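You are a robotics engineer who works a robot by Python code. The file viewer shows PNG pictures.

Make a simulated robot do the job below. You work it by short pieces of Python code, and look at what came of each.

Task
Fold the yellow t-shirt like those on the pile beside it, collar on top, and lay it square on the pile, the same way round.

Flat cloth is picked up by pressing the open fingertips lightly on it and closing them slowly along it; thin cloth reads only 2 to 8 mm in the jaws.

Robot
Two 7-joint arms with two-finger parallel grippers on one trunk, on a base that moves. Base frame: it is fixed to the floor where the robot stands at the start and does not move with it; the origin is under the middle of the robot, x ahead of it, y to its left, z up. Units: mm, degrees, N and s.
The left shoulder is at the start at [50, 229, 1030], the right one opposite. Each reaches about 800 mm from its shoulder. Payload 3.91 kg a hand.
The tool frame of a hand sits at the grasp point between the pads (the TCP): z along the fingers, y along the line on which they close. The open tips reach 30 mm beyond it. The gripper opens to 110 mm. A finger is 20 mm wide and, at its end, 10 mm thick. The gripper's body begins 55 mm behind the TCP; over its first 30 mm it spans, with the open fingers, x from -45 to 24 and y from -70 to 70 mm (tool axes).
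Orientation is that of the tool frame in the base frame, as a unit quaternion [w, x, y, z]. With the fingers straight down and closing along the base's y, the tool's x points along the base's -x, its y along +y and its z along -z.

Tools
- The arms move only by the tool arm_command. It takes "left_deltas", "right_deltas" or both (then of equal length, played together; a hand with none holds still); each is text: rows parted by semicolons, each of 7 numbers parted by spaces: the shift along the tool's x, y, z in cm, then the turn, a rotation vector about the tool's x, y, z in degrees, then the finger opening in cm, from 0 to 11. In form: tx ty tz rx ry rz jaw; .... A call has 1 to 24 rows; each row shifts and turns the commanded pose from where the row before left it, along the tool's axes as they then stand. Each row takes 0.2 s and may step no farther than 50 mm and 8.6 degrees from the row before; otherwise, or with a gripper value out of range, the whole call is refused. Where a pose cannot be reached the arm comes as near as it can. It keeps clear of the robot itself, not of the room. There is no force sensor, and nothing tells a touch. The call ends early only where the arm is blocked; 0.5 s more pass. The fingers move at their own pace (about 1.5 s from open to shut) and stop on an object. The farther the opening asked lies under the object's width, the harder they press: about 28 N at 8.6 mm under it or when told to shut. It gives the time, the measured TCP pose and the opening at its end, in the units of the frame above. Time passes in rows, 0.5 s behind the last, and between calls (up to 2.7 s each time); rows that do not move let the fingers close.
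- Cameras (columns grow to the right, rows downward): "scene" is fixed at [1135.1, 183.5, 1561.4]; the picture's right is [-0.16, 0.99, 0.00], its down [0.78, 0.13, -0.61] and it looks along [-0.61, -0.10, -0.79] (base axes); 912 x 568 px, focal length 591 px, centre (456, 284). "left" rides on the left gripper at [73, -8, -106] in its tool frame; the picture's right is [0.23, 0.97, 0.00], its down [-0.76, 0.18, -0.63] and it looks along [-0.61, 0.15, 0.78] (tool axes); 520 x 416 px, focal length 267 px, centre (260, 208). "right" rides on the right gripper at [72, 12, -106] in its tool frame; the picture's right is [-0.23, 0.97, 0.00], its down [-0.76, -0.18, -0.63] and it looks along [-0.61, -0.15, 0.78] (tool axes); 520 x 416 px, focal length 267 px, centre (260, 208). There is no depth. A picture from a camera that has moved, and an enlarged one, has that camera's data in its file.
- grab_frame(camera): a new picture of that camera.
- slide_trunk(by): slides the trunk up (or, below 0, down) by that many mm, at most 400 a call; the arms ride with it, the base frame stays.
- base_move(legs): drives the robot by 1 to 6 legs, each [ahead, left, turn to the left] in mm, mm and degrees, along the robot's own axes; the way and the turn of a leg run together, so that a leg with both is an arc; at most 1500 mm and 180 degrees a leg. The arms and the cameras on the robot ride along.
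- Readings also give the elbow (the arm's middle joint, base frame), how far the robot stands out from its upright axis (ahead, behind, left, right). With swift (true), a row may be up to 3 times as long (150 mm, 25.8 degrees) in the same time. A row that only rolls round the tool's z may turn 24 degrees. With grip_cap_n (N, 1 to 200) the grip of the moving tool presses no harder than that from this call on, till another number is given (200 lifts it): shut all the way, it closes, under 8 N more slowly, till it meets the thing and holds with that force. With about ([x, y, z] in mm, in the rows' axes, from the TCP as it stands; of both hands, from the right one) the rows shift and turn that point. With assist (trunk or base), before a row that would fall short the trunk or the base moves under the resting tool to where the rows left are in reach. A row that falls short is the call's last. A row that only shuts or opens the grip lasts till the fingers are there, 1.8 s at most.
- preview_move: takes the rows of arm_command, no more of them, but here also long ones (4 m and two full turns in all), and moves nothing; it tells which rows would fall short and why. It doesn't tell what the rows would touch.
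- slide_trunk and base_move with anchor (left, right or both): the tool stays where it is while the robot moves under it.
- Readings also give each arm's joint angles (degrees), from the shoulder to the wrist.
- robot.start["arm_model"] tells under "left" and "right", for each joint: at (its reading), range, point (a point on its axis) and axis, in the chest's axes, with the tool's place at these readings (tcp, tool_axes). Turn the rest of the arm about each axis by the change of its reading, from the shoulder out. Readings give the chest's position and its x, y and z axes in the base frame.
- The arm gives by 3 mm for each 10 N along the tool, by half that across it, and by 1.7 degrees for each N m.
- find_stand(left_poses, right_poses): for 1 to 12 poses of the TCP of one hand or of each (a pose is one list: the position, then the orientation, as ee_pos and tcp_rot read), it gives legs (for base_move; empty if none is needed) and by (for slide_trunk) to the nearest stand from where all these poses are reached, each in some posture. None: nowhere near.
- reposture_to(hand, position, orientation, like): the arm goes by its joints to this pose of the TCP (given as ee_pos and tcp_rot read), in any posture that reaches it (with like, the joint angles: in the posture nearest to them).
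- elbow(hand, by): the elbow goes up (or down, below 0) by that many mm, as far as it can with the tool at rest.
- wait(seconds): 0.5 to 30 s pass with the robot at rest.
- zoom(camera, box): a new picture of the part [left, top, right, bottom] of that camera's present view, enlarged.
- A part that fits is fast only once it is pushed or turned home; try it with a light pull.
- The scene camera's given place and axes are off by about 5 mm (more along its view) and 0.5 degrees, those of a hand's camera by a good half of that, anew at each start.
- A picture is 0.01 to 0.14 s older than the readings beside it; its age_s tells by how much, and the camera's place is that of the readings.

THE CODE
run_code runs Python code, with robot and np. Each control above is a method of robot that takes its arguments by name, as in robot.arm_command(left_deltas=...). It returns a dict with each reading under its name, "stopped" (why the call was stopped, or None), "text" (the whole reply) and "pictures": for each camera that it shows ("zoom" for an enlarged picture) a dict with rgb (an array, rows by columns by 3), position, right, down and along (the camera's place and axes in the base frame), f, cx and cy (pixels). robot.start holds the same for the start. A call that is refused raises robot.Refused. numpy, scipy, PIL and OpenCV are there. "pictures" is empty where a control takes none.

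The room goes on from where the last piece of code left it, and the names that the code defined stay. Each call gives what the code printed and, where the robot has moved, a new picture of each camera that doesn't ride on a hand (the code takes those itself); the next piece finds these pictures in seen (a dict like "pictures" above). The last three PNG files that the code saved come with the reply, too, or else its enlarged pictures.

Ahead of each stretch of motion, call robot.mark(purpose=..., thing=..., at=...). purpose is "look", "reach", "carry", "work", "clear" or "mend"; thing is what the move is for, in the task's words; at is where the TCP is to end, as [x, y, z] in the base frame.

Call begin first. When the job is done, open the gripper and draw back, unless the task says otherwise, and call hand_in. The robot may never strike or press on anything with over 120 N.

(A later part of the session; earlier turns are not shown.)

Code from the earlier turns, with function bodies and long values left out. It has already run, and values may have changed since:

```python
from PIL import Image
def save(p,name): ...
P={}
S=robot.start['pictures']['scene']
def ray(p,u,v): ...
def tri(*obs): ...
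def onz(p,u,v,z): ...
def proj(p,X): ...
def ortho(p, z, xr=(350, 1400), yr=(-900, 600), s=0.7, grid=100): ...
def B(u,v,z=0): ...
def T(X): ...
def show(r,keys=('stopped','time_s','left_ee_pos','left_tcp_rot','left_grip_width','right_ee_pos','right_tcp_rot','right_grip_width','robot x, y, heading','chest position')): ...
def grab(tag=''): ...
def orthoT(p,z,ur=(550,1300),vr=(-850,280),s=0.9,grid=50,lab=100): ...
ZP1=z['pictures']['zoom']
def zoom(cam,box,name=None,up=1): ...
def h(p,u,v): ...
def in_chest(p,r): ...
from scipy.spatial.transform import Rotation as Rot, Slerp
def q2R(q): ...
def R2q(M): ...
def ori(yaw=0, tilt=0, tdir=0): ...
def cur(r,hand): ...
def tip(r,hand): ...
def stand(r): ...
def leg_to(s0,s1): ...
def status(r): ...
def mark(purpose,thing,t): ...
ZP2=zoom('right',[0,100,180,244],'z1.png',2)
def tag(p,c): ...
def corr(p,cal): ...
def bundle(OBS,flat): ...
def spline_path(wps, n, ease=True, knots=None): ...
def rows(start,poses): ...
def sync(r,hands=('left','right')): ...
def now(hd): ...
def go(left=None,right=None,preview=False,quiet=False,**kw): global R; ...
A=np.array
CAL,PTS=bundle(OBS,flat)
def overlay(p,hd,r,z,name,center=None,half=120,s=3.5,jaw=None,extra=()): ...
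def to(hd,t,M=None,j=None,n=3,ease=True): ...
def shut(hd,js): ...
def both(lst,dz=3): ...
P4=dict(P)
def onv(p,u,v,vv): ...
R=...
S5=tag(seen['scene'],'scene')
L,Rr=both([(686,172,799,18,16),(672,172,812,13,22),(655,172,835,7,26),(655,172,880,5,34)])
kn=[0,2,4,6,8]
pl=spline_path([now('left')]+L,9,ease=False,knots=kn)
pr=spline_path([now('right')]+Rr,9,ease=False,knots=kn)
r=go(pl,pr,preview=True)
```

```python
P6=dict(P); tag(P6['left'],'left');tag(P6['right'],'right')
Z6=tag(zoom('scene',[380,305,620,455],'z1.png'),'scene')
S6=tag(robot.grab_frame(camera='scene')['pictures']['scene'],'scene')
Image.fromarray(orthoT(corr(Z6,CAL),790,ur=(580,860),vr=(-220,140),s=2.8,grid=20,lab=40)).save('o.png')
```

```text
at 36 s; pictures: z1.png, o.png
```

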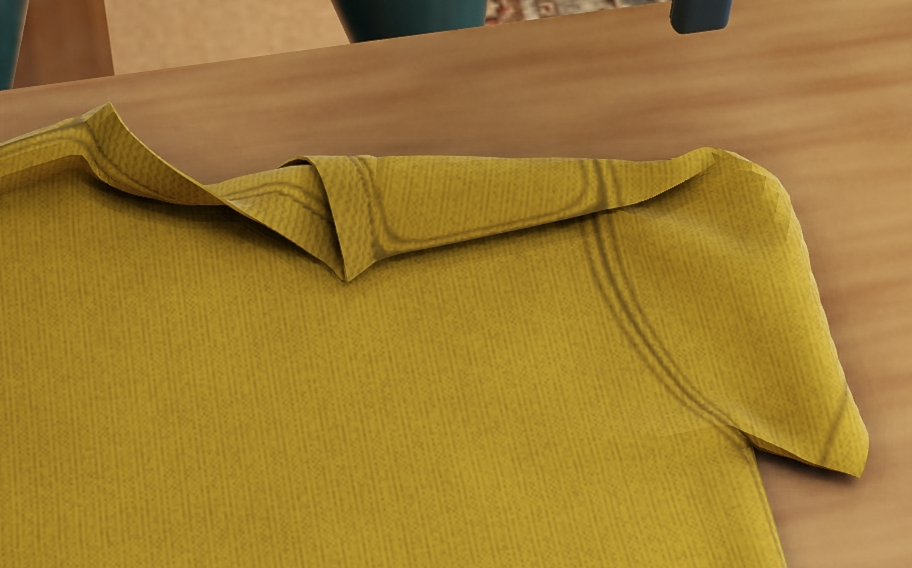

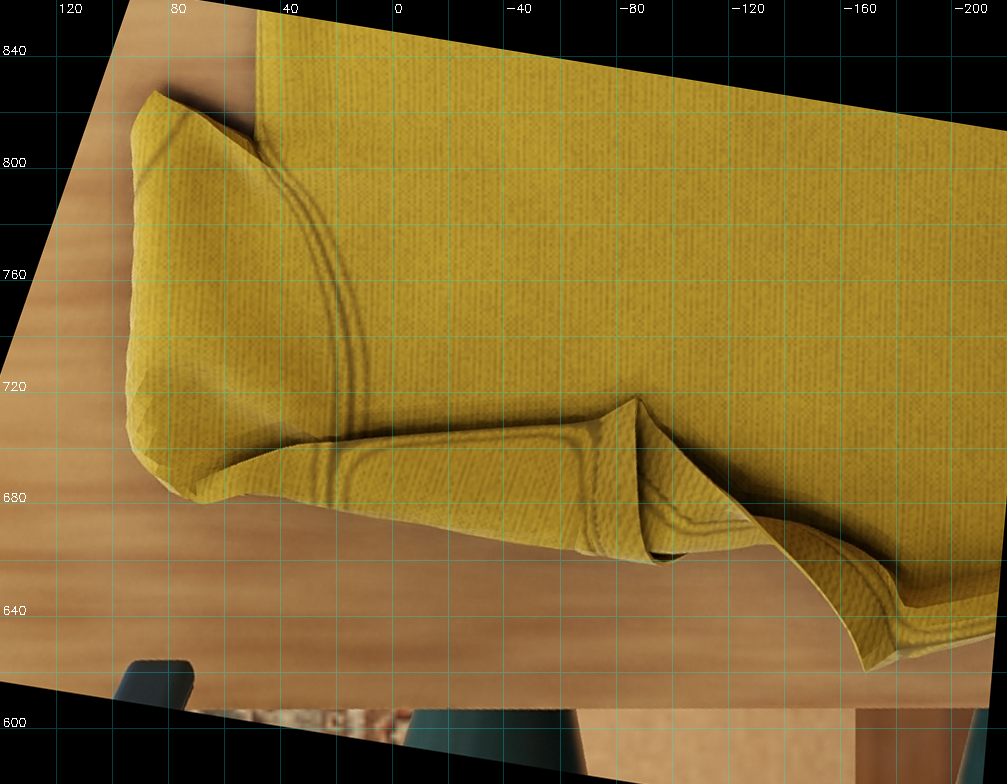

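```python
sync(R)
o=ori(90)
w=[now('left'),(A([690,-25,845]),o,80),(A([694,-48,805]),o,80),(A([688,-50,789]),o,80),(A([650,-50,789]),o,80),(A([612,-50,796]),o,80),(A([582,-48,815]),o,80),(A([590,-30,865]),o,70)]
pl=spline_path(w,22,knots=[0,5,7.5,9.5,12.5,15.5,18.5,22],ease=False)
r=go(pl,None,preview=True)
if 'would fall short' not in r['text']:
    mark('mend','yellow t-shirt collar',(590,-30,895))
    go(pl,None)
    Z7=tag(zoom('scene',[300,295,640,507],'z1.png'),'scene')
```

```text
left 22 rows, max step [21.2  1.1]
every row is in reach
left 22 rows, max step [21.2  1.1]
t 40.6 stopped None stand [ 3.219e+02 -1.212e+02 -3.000e-01] chest z 1030.4
left tip [589.7 -29.5 864.5] z [ 0.003 -0.    -1.   ] y [-1.     0.005 -0.003] jaw 69.9 q [123.9, 31.7, -108.4, 136.5, -69.2, 70.5, 6.4] elb [ 603.  256. 1178.]
right tip [ 654.1 -294.1  882.6] z [ 0.094  0.003 -0.996] y [0.996 0.001 0.094] jaw 33.5 q [127.5, 50.8, -114.3, 133.6, -74.4, 77.5, -13.4] elb [ 542. -577. 1152.]
  err left [-0.3  0.5 -0.5] [-0.  -0.2 -0.3]
  err right [-0.1  0.1 -0.1] [-0.1 -0.1 -0. ]
at 41 s; pictures: scene, z1.png
```

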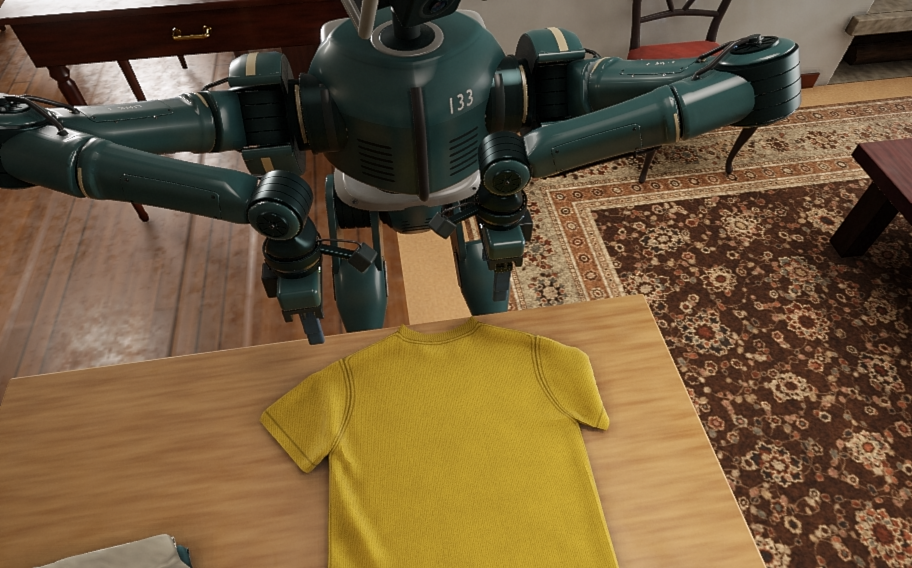

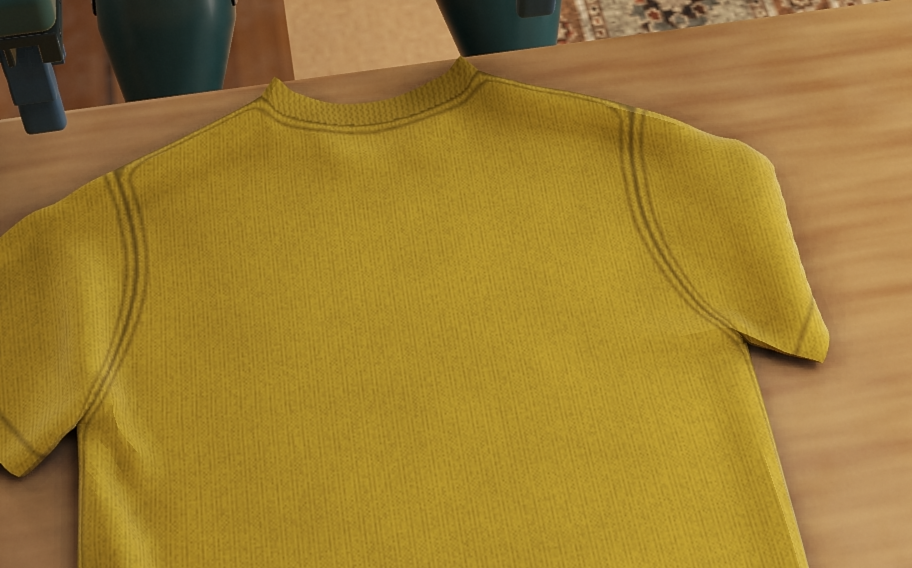

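```python
S7=tag(seen['scene'],'scene')
Image.fromarray(orthoT(corr(S7,CAL),785,ur=(560,1060),vr=(-450,250),s=1.4)).save('o.png')
Image.fromarray(P4['right']['rgb'][230:400,0:120]).resize((720,1020),Image.LANCZOS).save('a.png')
ZS=dict(position=S['position'],right=S['right'],down=S['down'],along=S['along'],f=591*3.8,cx=456*3.8,cy=(284-418)*3.8,cam='scene')
def tric(*obs):
    x,e=tri(*[(corr(p,CAL),u,v) for p,u,v in obs]); return T(x).round(1),e
print('near-left shoulder corner',tric(h(ZP2,535,73),(ZS,626,440)))
print('near-left hem corner',tric(h(ZP2,577,64),(ZS,655,449)))
print('teal hem corner',tric(h(ZP2,671,63),(ZS,711,491)))
print('kite left',tric(h(ZP2,303,364),(ZP1,195,187)))
print('kite bottom',tric(h(ZP2,250,521),(ZP1,157,245)))
print('far neck pt',tric((ZP1,456,237),h(P4['right'],75,522)))
print('far teal neck pt',tric((ZP1,471,228),h(P4['right'],70,505)))
print('far hem corner',tric((ZP1,449,281),h(P4['right'],143,505)))
```

```text
near-left shoulder corner (array([ 878.4, -493. ,  813.2]), [0.5, 0.5])
near-left hem corner (array([ 880.2, -486.4,  805.7]), [0.6, 0.6])
teal hem corner (array([ 889.8, -475. ,  785.6]), [0.6, 0.6])
kite left (array([ 935.3, -603.7,  817.3]), [0.5, 0.5])
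kite bottom (array([ 981.9, -666.5,  810.5]), [0.1, 0.1])
far neck pt (array([1033.5, -461.5,  797.5]), [1.1, 1.1])
far teal neck pt (array([1038.9, -453.9,  784.2]), [1.3, 1.3])
far hem corner (array([1073.5, -482. ,  800.4]), [1.0, 1.0])
at 41 s; pictures: o.png, a.png
```

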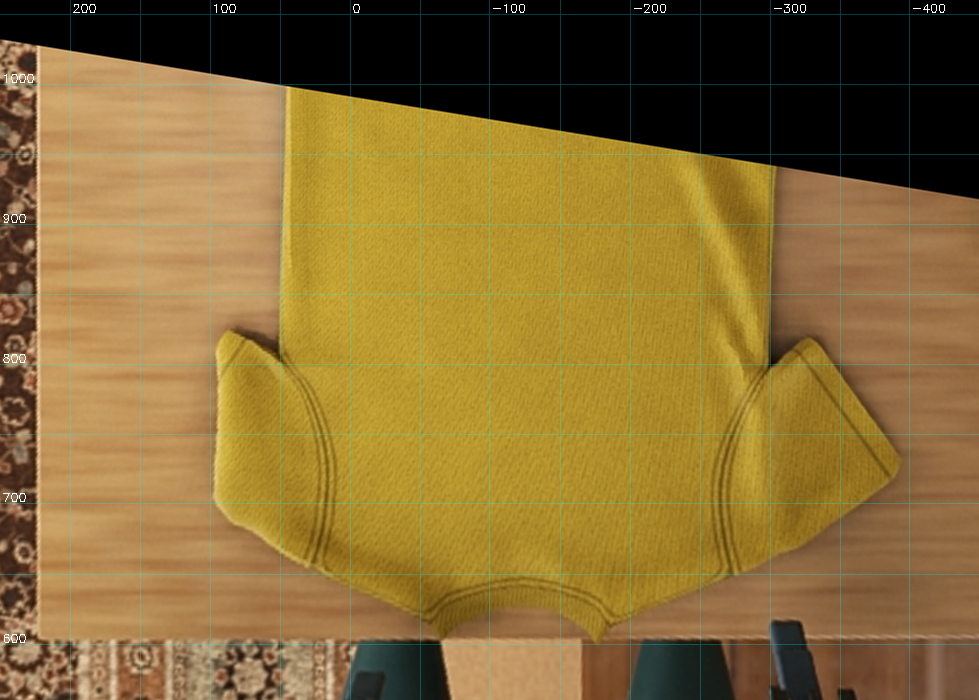

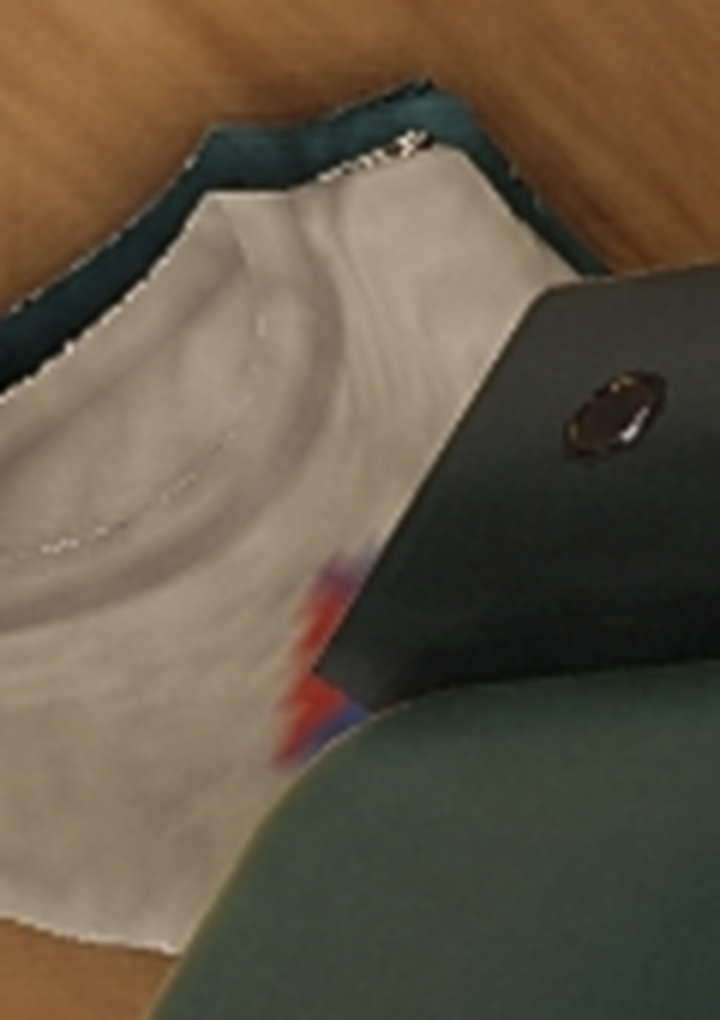

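```python
mark('reach','yellow t-shirt left side',(752,95,860))
R=robot.base_move(legs=[leg_to(stand(R),(430,-115,35))]); status(R); sync(R)
pl=spline_path([now('left'),(A([690,100,875]),ori(45),55),(A([748,84,840]),ori(0),44)],15)
pr=spline_path([now('right'),(A([930,-30,900]),ori(-28),40),(A([1065,35,845]),ori(0),44)],15)
r=go(pl,pr,preview=True)
```

```text
t 46.9 stopped stopped in leg 1: the robot was blocked (the scanner: something stands in the base's way); the commanded pose is now the measured one stand [ 422.5 -111.1   31.6] chest z 1030.6
left tip [601.2 101.6 864.5] z [ 0.004  0.002 -1.   ] y [-0.854 -0.521 -0.004] jaw 69.9 q [123.9, 31.6, -108.4, 136.5, -69.2, 70.5, 6.4] elb [ 464.  351. 1178.]
right tip [794.9 -89.7 882.6] z [ 0.078  0.053 -0.996] y [0.846 0.525 0.094] jaw 33.5 q [127.5, 50.8, -114.3, 133.6, -74.4, 77.5, -13.4] elb [ 848. -389. 1152.]
left 15 rows, max step [16.1  9.4]
right 15 rows, max step [24.7  4.9]
every row is in reach
at 47 s; pictures: scene
```

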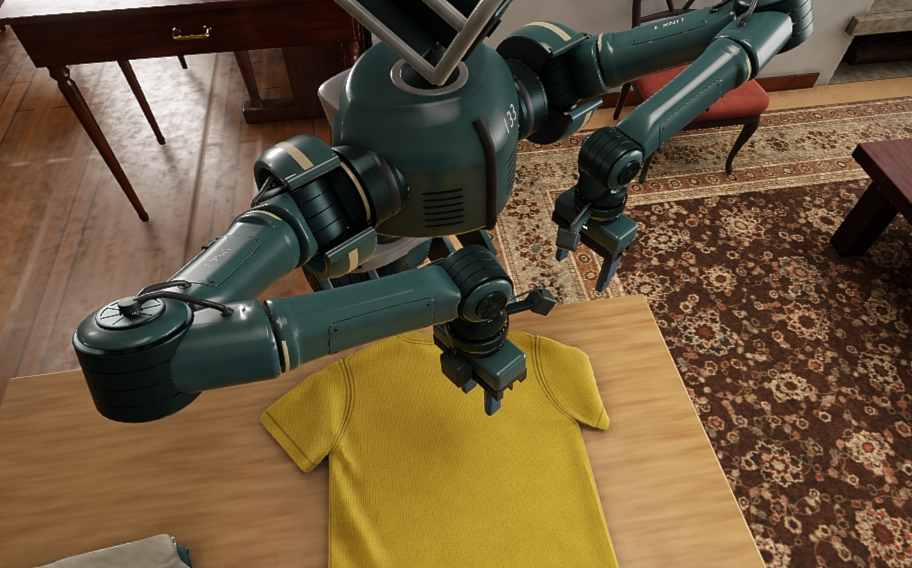

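```python
pl=spline_path([now('left'),(A([680,100,872]),ori(55),55),(A([748,84,840]),ori(0),44)],18,knots=[0,.55,1])
pr=spline_path([now('right'),(A([930,-30,900]),ori(-28),40),(A([1065,35,845]),ori(0),44)],18)
r=go(pl,pr,preview=True)
if 'would fall short' not in r['text']:
    go(pl,pr); grab(); P8={c:tag(P[c],c) for c in P}
```

```text
left 18 rows, max step [11.8  7.7]
right 18 rows, max step [20.2  4. ]
every row is in reach
left 18 rows, max step [11.8  7.7]
right 18 rows, max step [20.2  4. ]
t 51.0 stopped None stand [ 422.5 -111.1   31.6] chest z 1030.4
left tip [747.8  83.5 839.8] z [-0.001 -0.004 -1.   ] y [-0.001  1.    -0.004] jaw 43.9 q [103.8, 15.8, -99.3, 104.1, -78.3, 81.5, -125.1] elb [ 560.  316. 1099.]
right tip [1064.4   35.2  844.8] z [-0.004 -0.001 -1.   ] y [-0.002  1.    -0.001] jaw 43.9 q [100.1, 18.7, -108.4, 44.2, -72.3, 86.8, -125.1] elb [ 877. -199. 1077.]
  err left [-0.2 -0.5 -0.2] [-0.2  0.   0. ]
  err right [-0.6  0.2 -0.2] [-0.1  0.2  0.1]
at 51 s; pictures: scene, left.png, right.png
```

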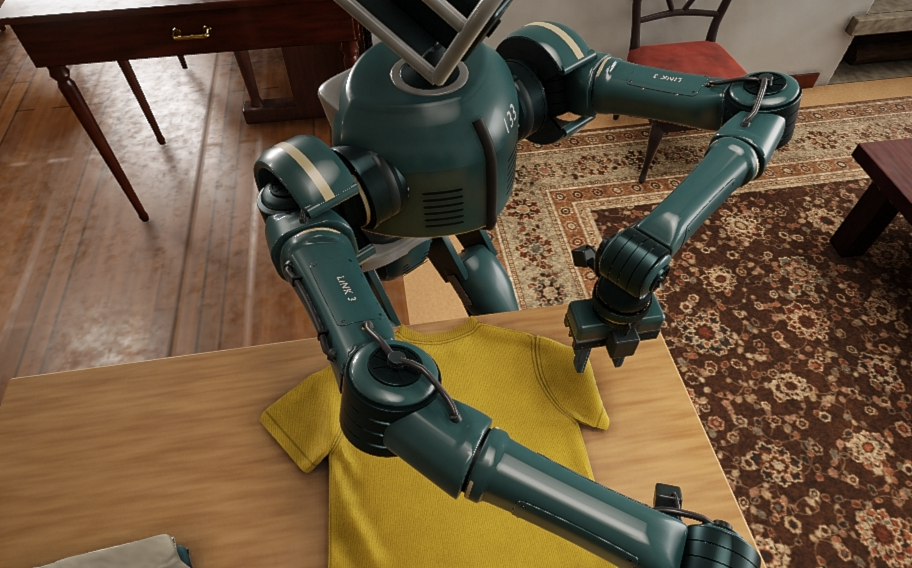

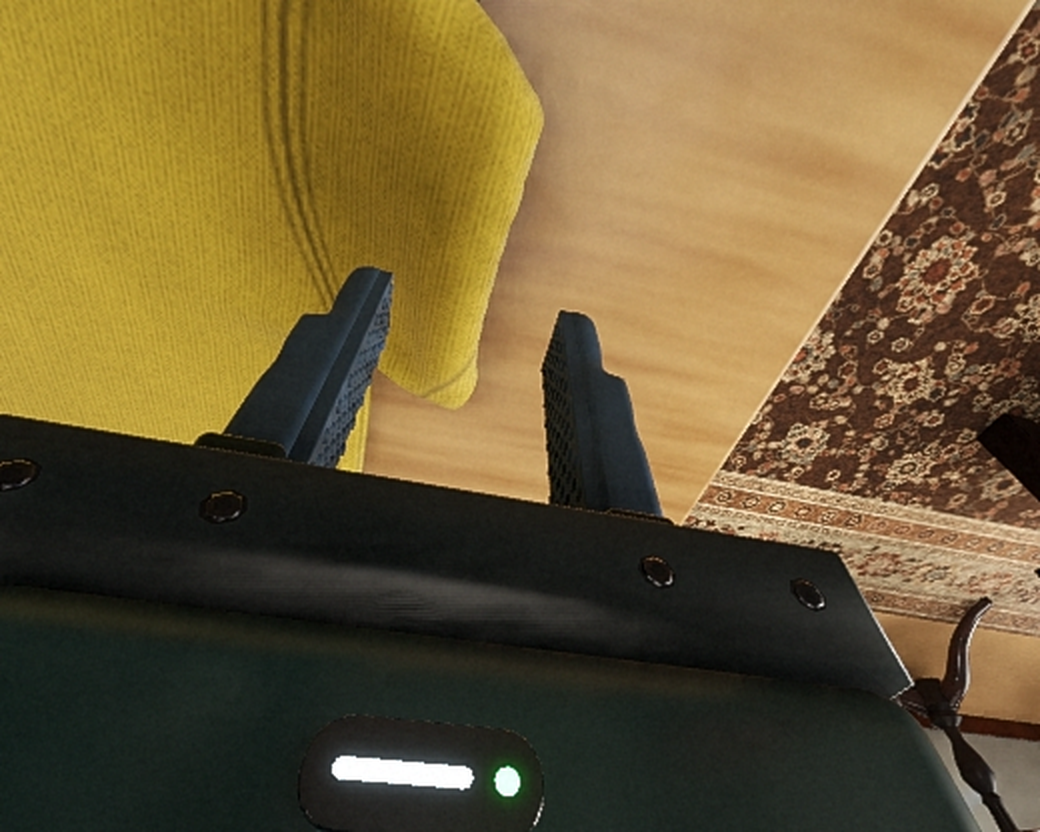

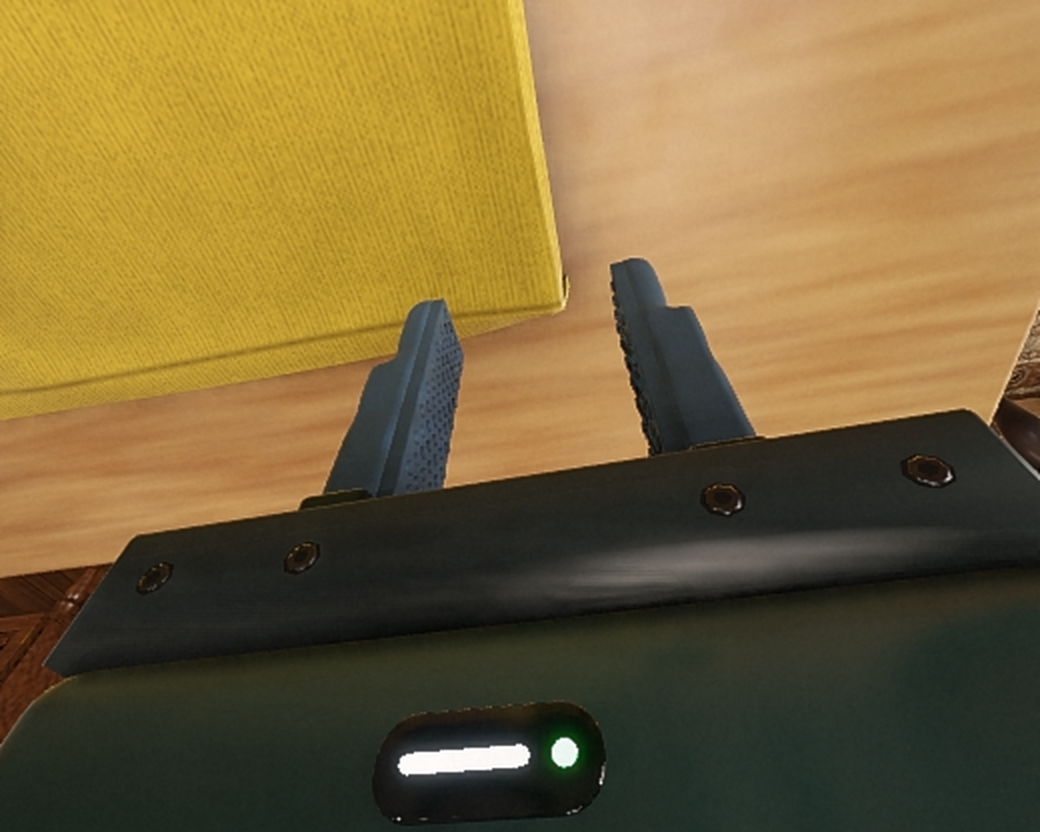

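```python
a=overlay(corr(P8['left'],CAL),'left',R,787,None,half=90);b=overlay(corr(P8['right'],CAL),'right',R,785,None,half=90)
Image.fromarray(np.hstack([a,b])).save('o.png')
zoom('right',[215,95,315,175],'z1.png',2)
Image.fromarray(orthoT(corr(P8['right'],CAL),785,ur=(940,1240),vr=(-330,120),s=2,grid=20,lab=40)).save('o2.png')
```

```text
at 51 s; pictures: o.png, z1.png, o2.png
```

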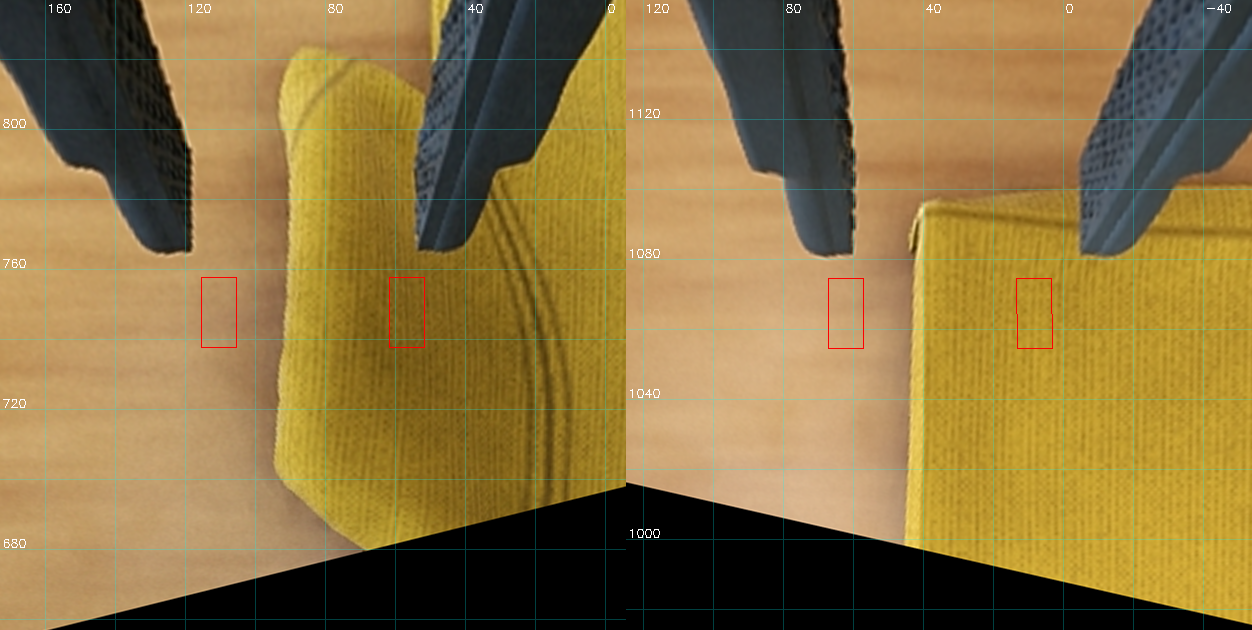

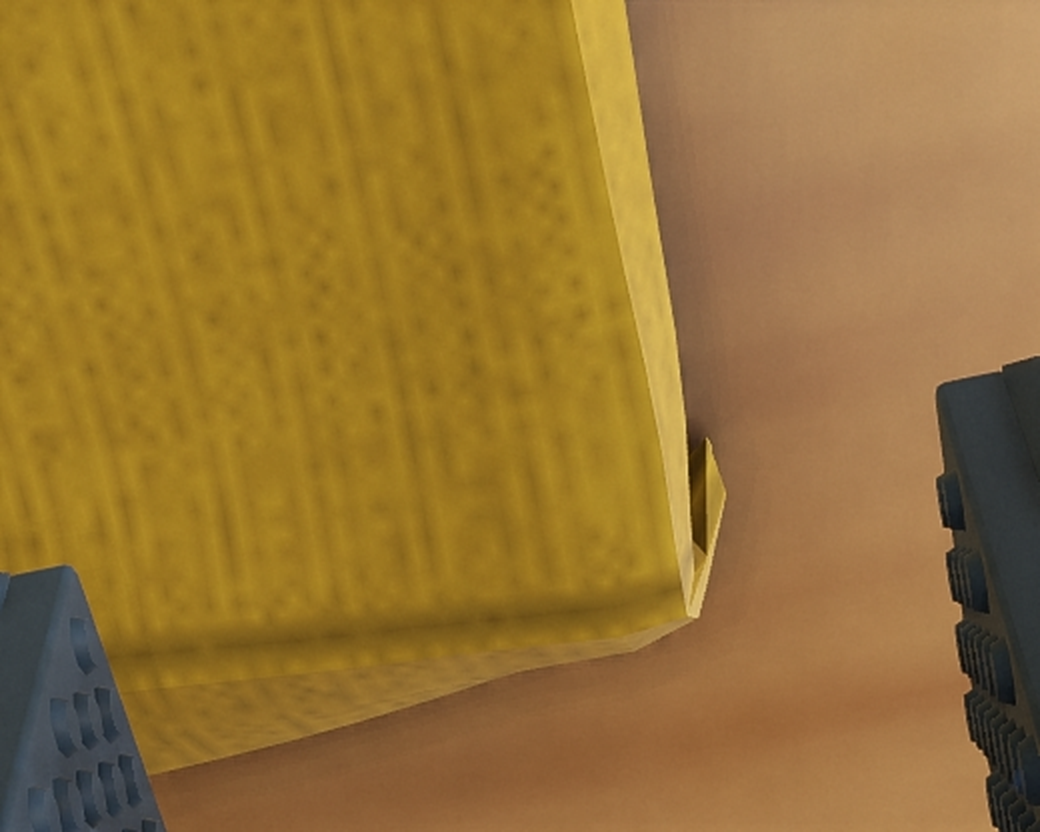

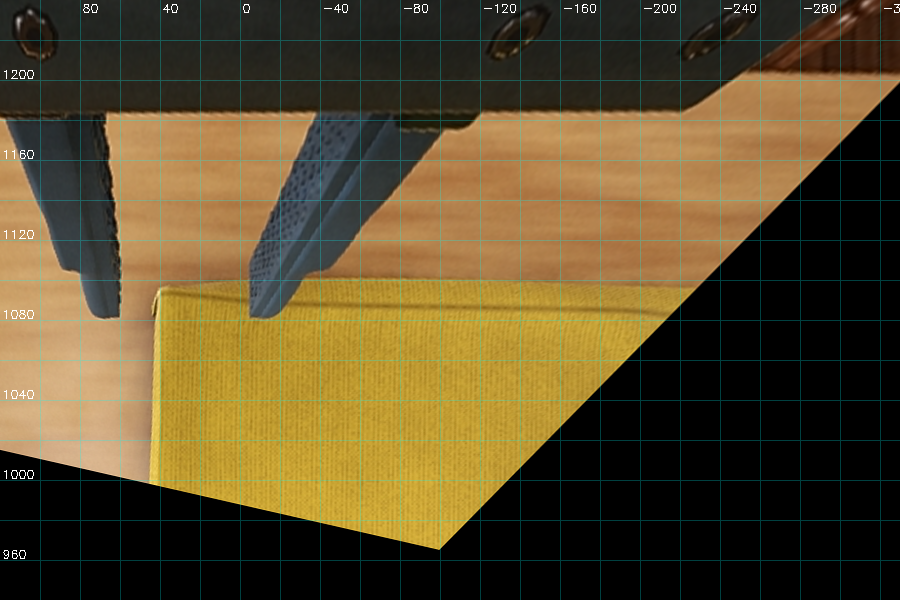

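```python
gL=A([742,82,0.]); gR=A([1078,35,0.])
pl=spline_path([now('left'),(gL+[0,0,805],ori(0),40),(gL+[0,0,780],ori(0),40)],6)
pr=spline_path([now('right'),(gR+[0,0,805],ori(0),38),(gR+[0,0,782],ori(0),38)],6)
mark('reach','yellow t-shirt left sleeve and hem corner',gL+[0,0,810])
go(pl,pr); grab()
```

```text
left 6 rows, max step [13.3  0. ]
right 6 rows, max step [14.3  0. ]
t 52.5 stopped None stand [ 422.5 -111.1   31.7] chest z 1031.5
left tip [741.3  81.6 782. ] z [ 0.001 -0.006 -1.   ] y [-0.001  1.    -0.006] jaw 39.5 q [98.9, 15.1, -104.8, 105.6, -84.8, 75.5, -122.8] elb [ 567.  317. 1073.]
right tip [1078.    35.3  785. ] z [ 0.002 -0.002 -1.   ] y [ 0.001  1.    -0.002] jaw 37.7 q [93.1, 16.0, -108.8, 37.0, -73.8, 81.9, -129.0] elb [ 876. -183. 1042.]
  err left [-0.7 -0.4  2. ] [-0.4 -0.1  0. ]
  err right [-0.   0.3  3. ] [-0.1 -0.1 -0.1]
at 53 s; pictures: scene, left.png, right.png
```

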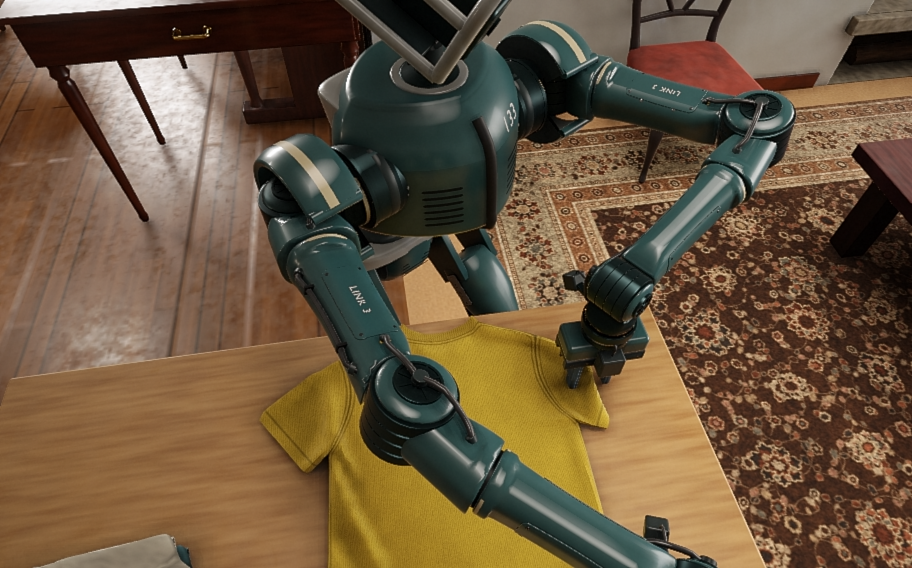

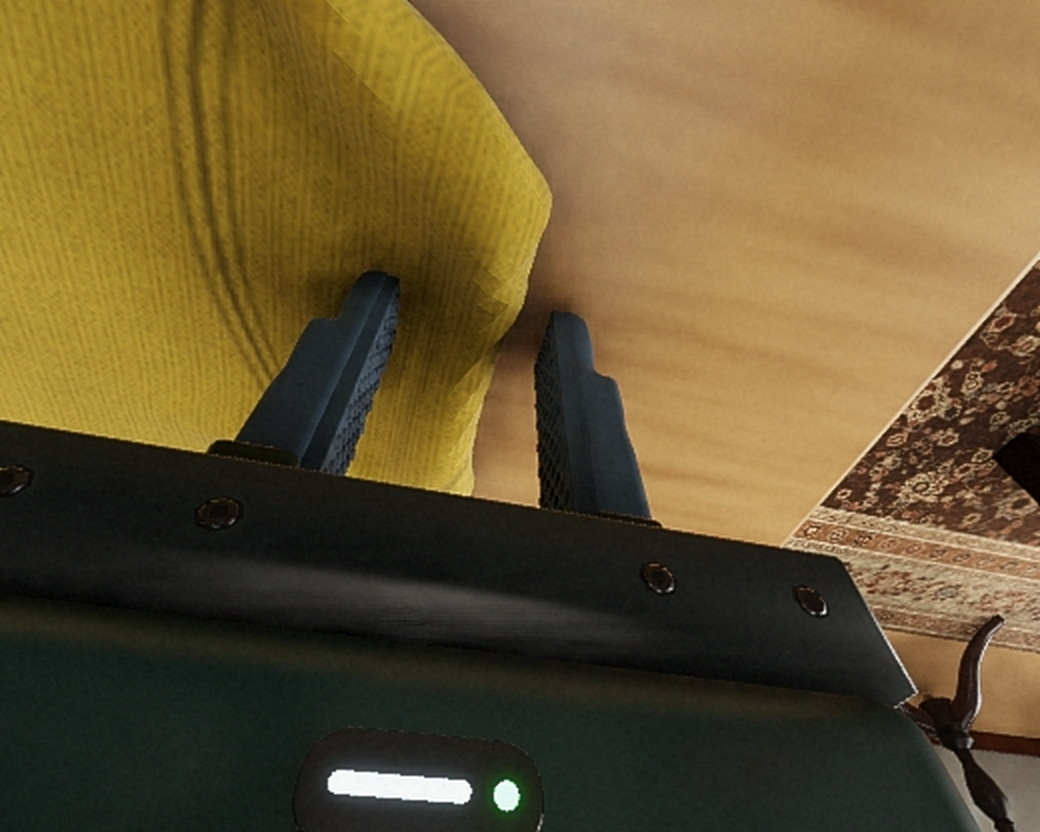

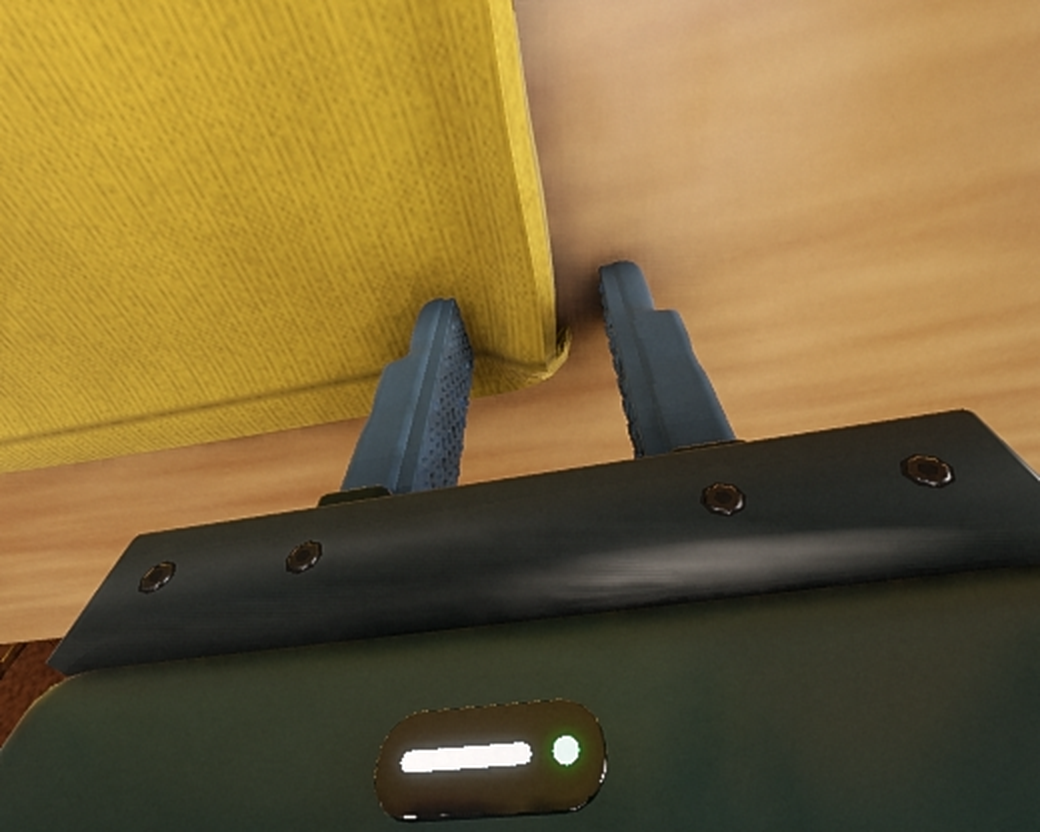

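```python
def pinch(hd,inward,n=8,jend=4):
    # close while the inner finger (on the side 'inward') stays put
    t,M,j0=now(hd); js=list(np.linspace(j0,jend,n+1)[1:])
    out=[(t+A(inward)*(j0-j)/2,M,j) for j in js]
    return out+[(out[-1][0],M,0.)]
go(pinch('left',[0,-1,0]),pinch('right',[0,-1,0])); grab()
```

```text
left 9 rows, max step [2.2 0. ]
right 9 rows, max step [2.1 0. ]
t 59.5 stopped None stand [ 422.5 -111.1   31.6] chest z 1031.2
left tip [741.8  64.3 782.3] z [ 0.  0. -1.] y [-0.004  1.     0.   ] jaw 3.4 q [98.8, 12.3, -104.3, 105.0, -84.7, 75.9, -120.2] elb [ 578.  305. 1073.]
right tip [1077.7   20.   785.3] z [ 0.007  0.005 -1.   ] y [-0.001  1.     0.005] jaw 4.4 q [94.3, 20.6, -109.1, 44.0, -74.5, 80.5, -126.9] elb [ 883. -207. 1047.]
  err left [-0.2  0.3  2.3] [0.  0.  0.3]
  err right [-0.3  2.   3.3] [ 0.3 -0.4  0. ]
at 60 s; pictures: scene, left.png, right.png
```

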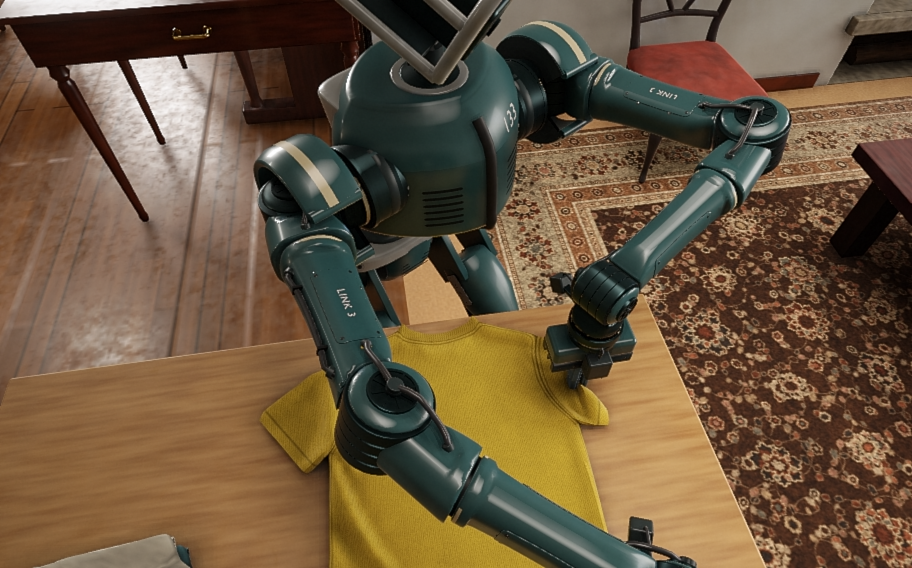

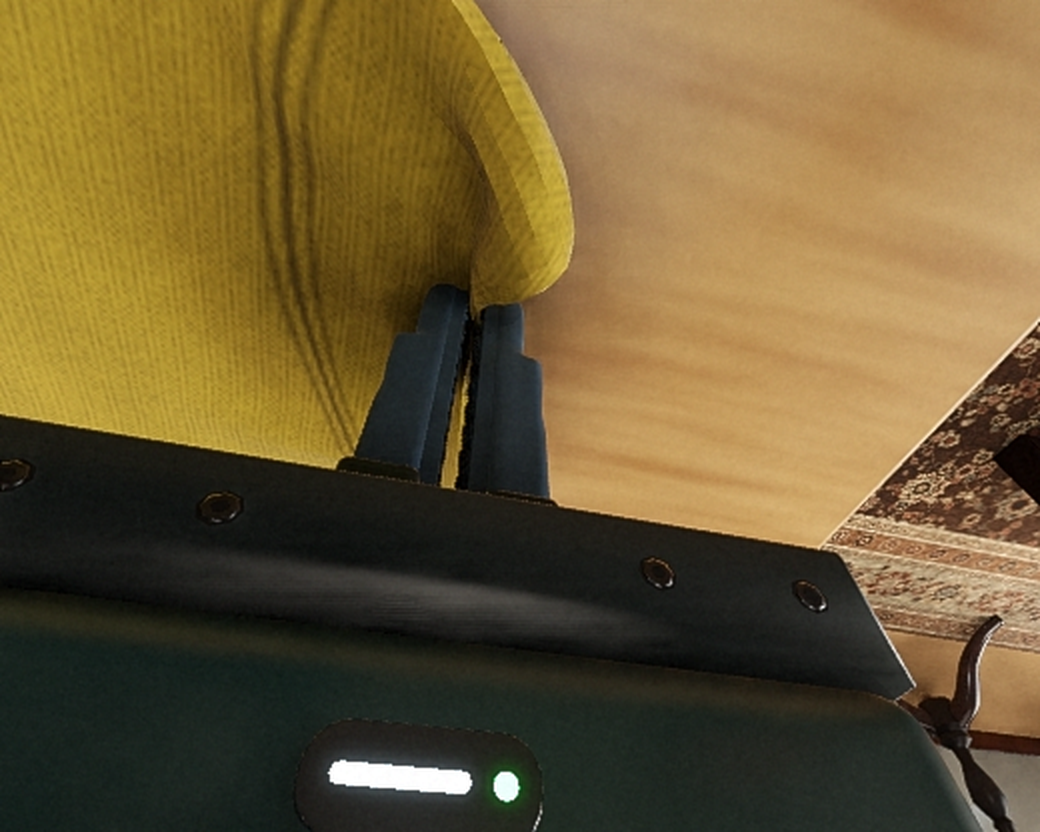

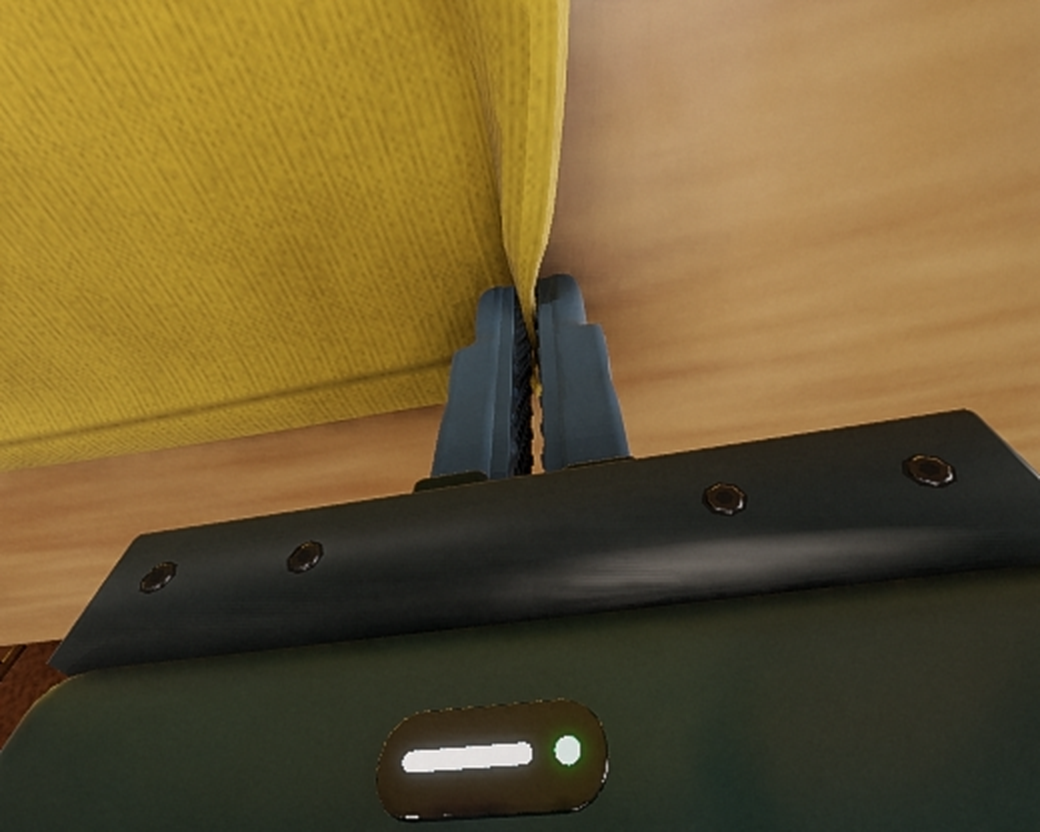

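```python
def arc(hd,end,hgt,M1,n,z0=None):
    t0,M0,j=now(hd); t0=t0.copy()
    if z0 is not None: t0[2]=z0
    end=A(end,float); sl=Slerp([0,1],Rot.from_matrix([M0,M1])); out=[]
    tt=np.arange(1,n+1)/n; tt=tt*.55+.45*(1-np.cos(np.pi*tt))/2
    for s in tt:
        a=np.pi*s; f=(1-np.cos(a))/2
        p=t0+(end-t0)*f; p[2]+=hgt*np.sin(a)
        out.append((p,sl(min(s,1)).as_matrix(),j))
    return out
pl=arc('left',(740,-106,800),70,ori(0,10,90),16,z0=783); pr=arc('right',(1076,-71,799),36,ori(0,22,90),16,z0=786)
r=go(pl,pr,preview=True)
if 'would fall short' not in r['text']:
    mark('work','yellow t-shirt: fold the left side in',(740,-111,830))
    go(pl,pr); grab()
```

```text
left 16 rows, max step [21.5  0.8]
right 16 rows, max step [12.   1.7]
every row is in reach
left 16 rows, max step [21.5  0.8]
right 16 rows, max step [12.   1.7]
t 63.2 stopped None stand [ 422.5 -111.1   31.6] chest z 1031.4
left tip [ 739.6 -105.8  799.6] z [-0.006  0.175 -0.985] y [-0.001  0.985  0.175] jaw 3.4 q [104.3, -22.8, -102.0, 86.9, -77.7, 83.4, -104.9] elb [ 646.  130. 1096.]
right tip [1076.3  -70.4  798.3] z [-0.     0.376 -0.927] y [-0.     0.927  0.376] jaw 4.2 q [95.3, 52.2, -104.2, 73.7, -69.3, 64.4, -132.2] elb [ 879. -375. 1045.]
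  err left [-0.4  0.2 -0.4] [0.1 0.3 0.1]
  err right [ 0.3  0.6 -0.7] [0.1 0.  0. ]
at 63 s; pictures: scene, left.png, right.png
```

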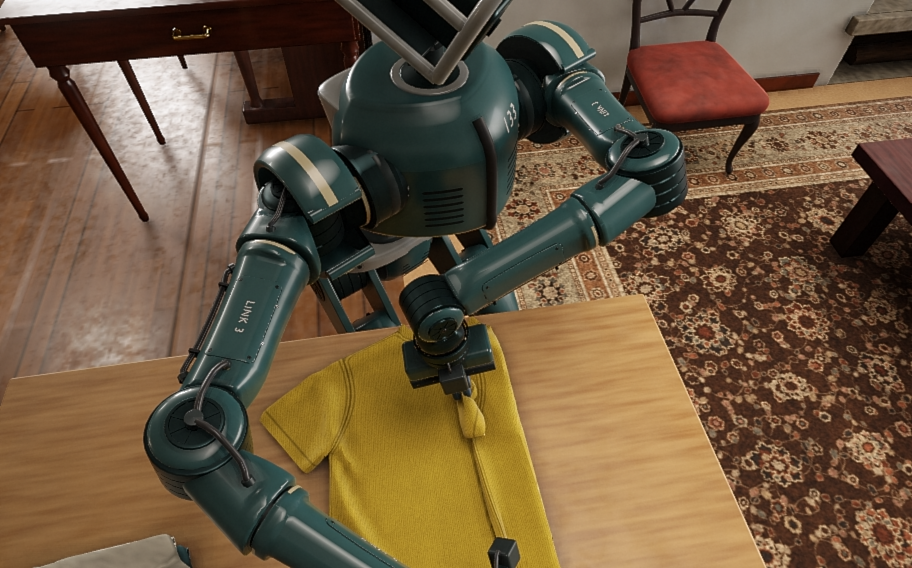

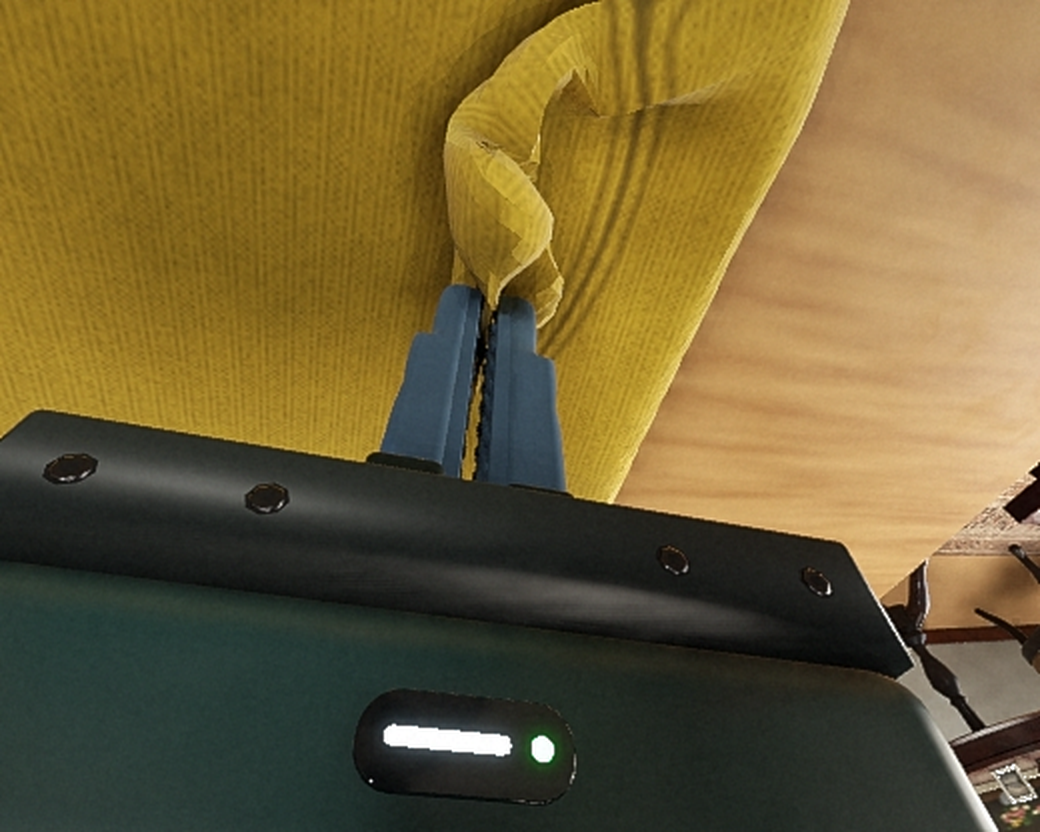

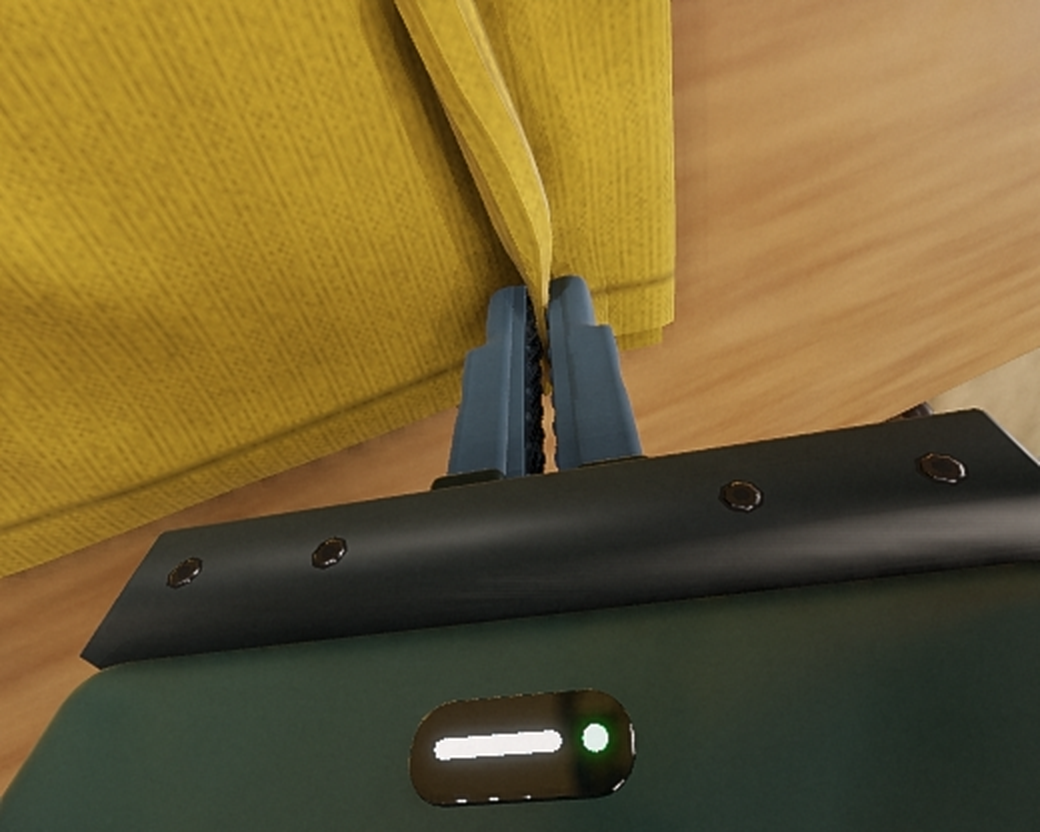

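```python
P9={c:tag(P[c],c) for c in P}; S9=tag(seen['scene'],'scene')
a=orthoT(corr(S9,CAL),787,ur=(580,1120),vr=(-200,60),s=1.7,grid=20,lab=40)
b=orthoT(corr(P9['left'],CAL),787,ur=(580,1120),vr=(-200,60),s=1.7,grid=20,lab=40)
c=orthoT(corr(P9['right'],CAL),787,ur=(580,1120),vr=(-200,60),s=1.7,grid=20,lab=40)
Image.fromarray(np.hstack([a,b,c])).save('o.png')
```

```text
at 63 s; pictures: o.png
```

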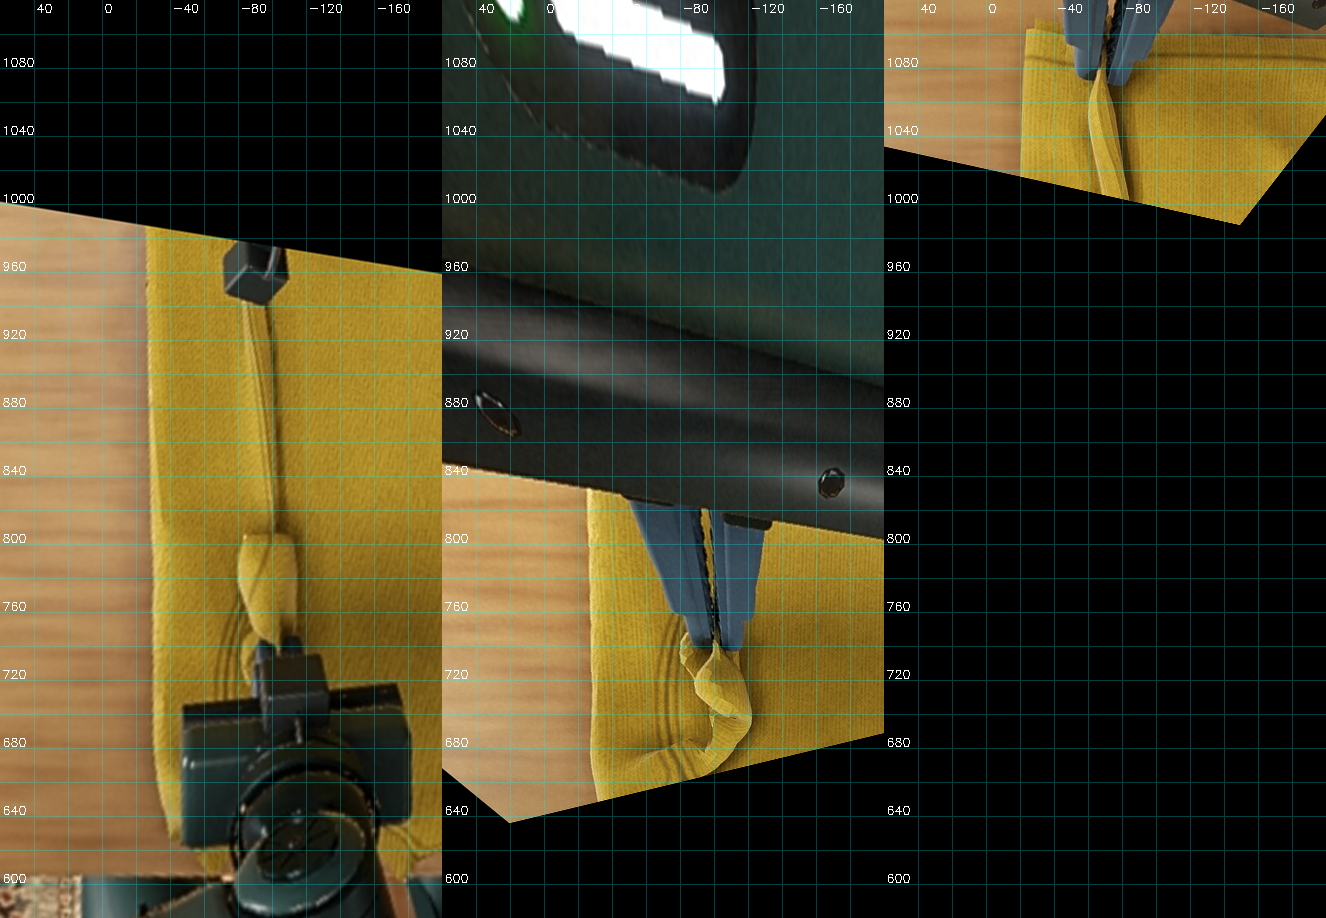

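```python
def release(hd,d,M1,j1=24,up=60,far=32):
    t,M,j=now(hd); d=A(d,float)
    w=[(t,M,j),(t+d*2+[0,0,2],M,14),(t+d*far*.45+[0,0,9],M,j1),(t+d*far*.9+[0,0,26],M,j1),(t+d*far+[0,0,up],M1,j1+10)]
    return spline_path(w,10,ease=False,knots=[0,2,4.5,7,10])
pl=release('left',[0,-1,0],ori(0,0),up=70); pr=release('right',[0,-1,0],ori(0,10,90),up=80,far=22)
r=go(pl,pr,preview=True)
if 'would fall short' not in r['text']:
    mark('clear','yellow t-shirt',(740,-138,900))
    go(pl,pr); grab()
```

```text
left 10 rows, max step [17.9  3.3]
right 10 rows, max step [23.1  4. ]
left hand would fall short: row 5, 6, 7 (row 5: joint 2 at its end (1 is at the shoulder); short by 4.0 mm and 0.0 degrees; another posture of the arm reaches the last pose; with assist the robot looks for a place from which the rows are in reach)
at 63 s; pictures: scene
```

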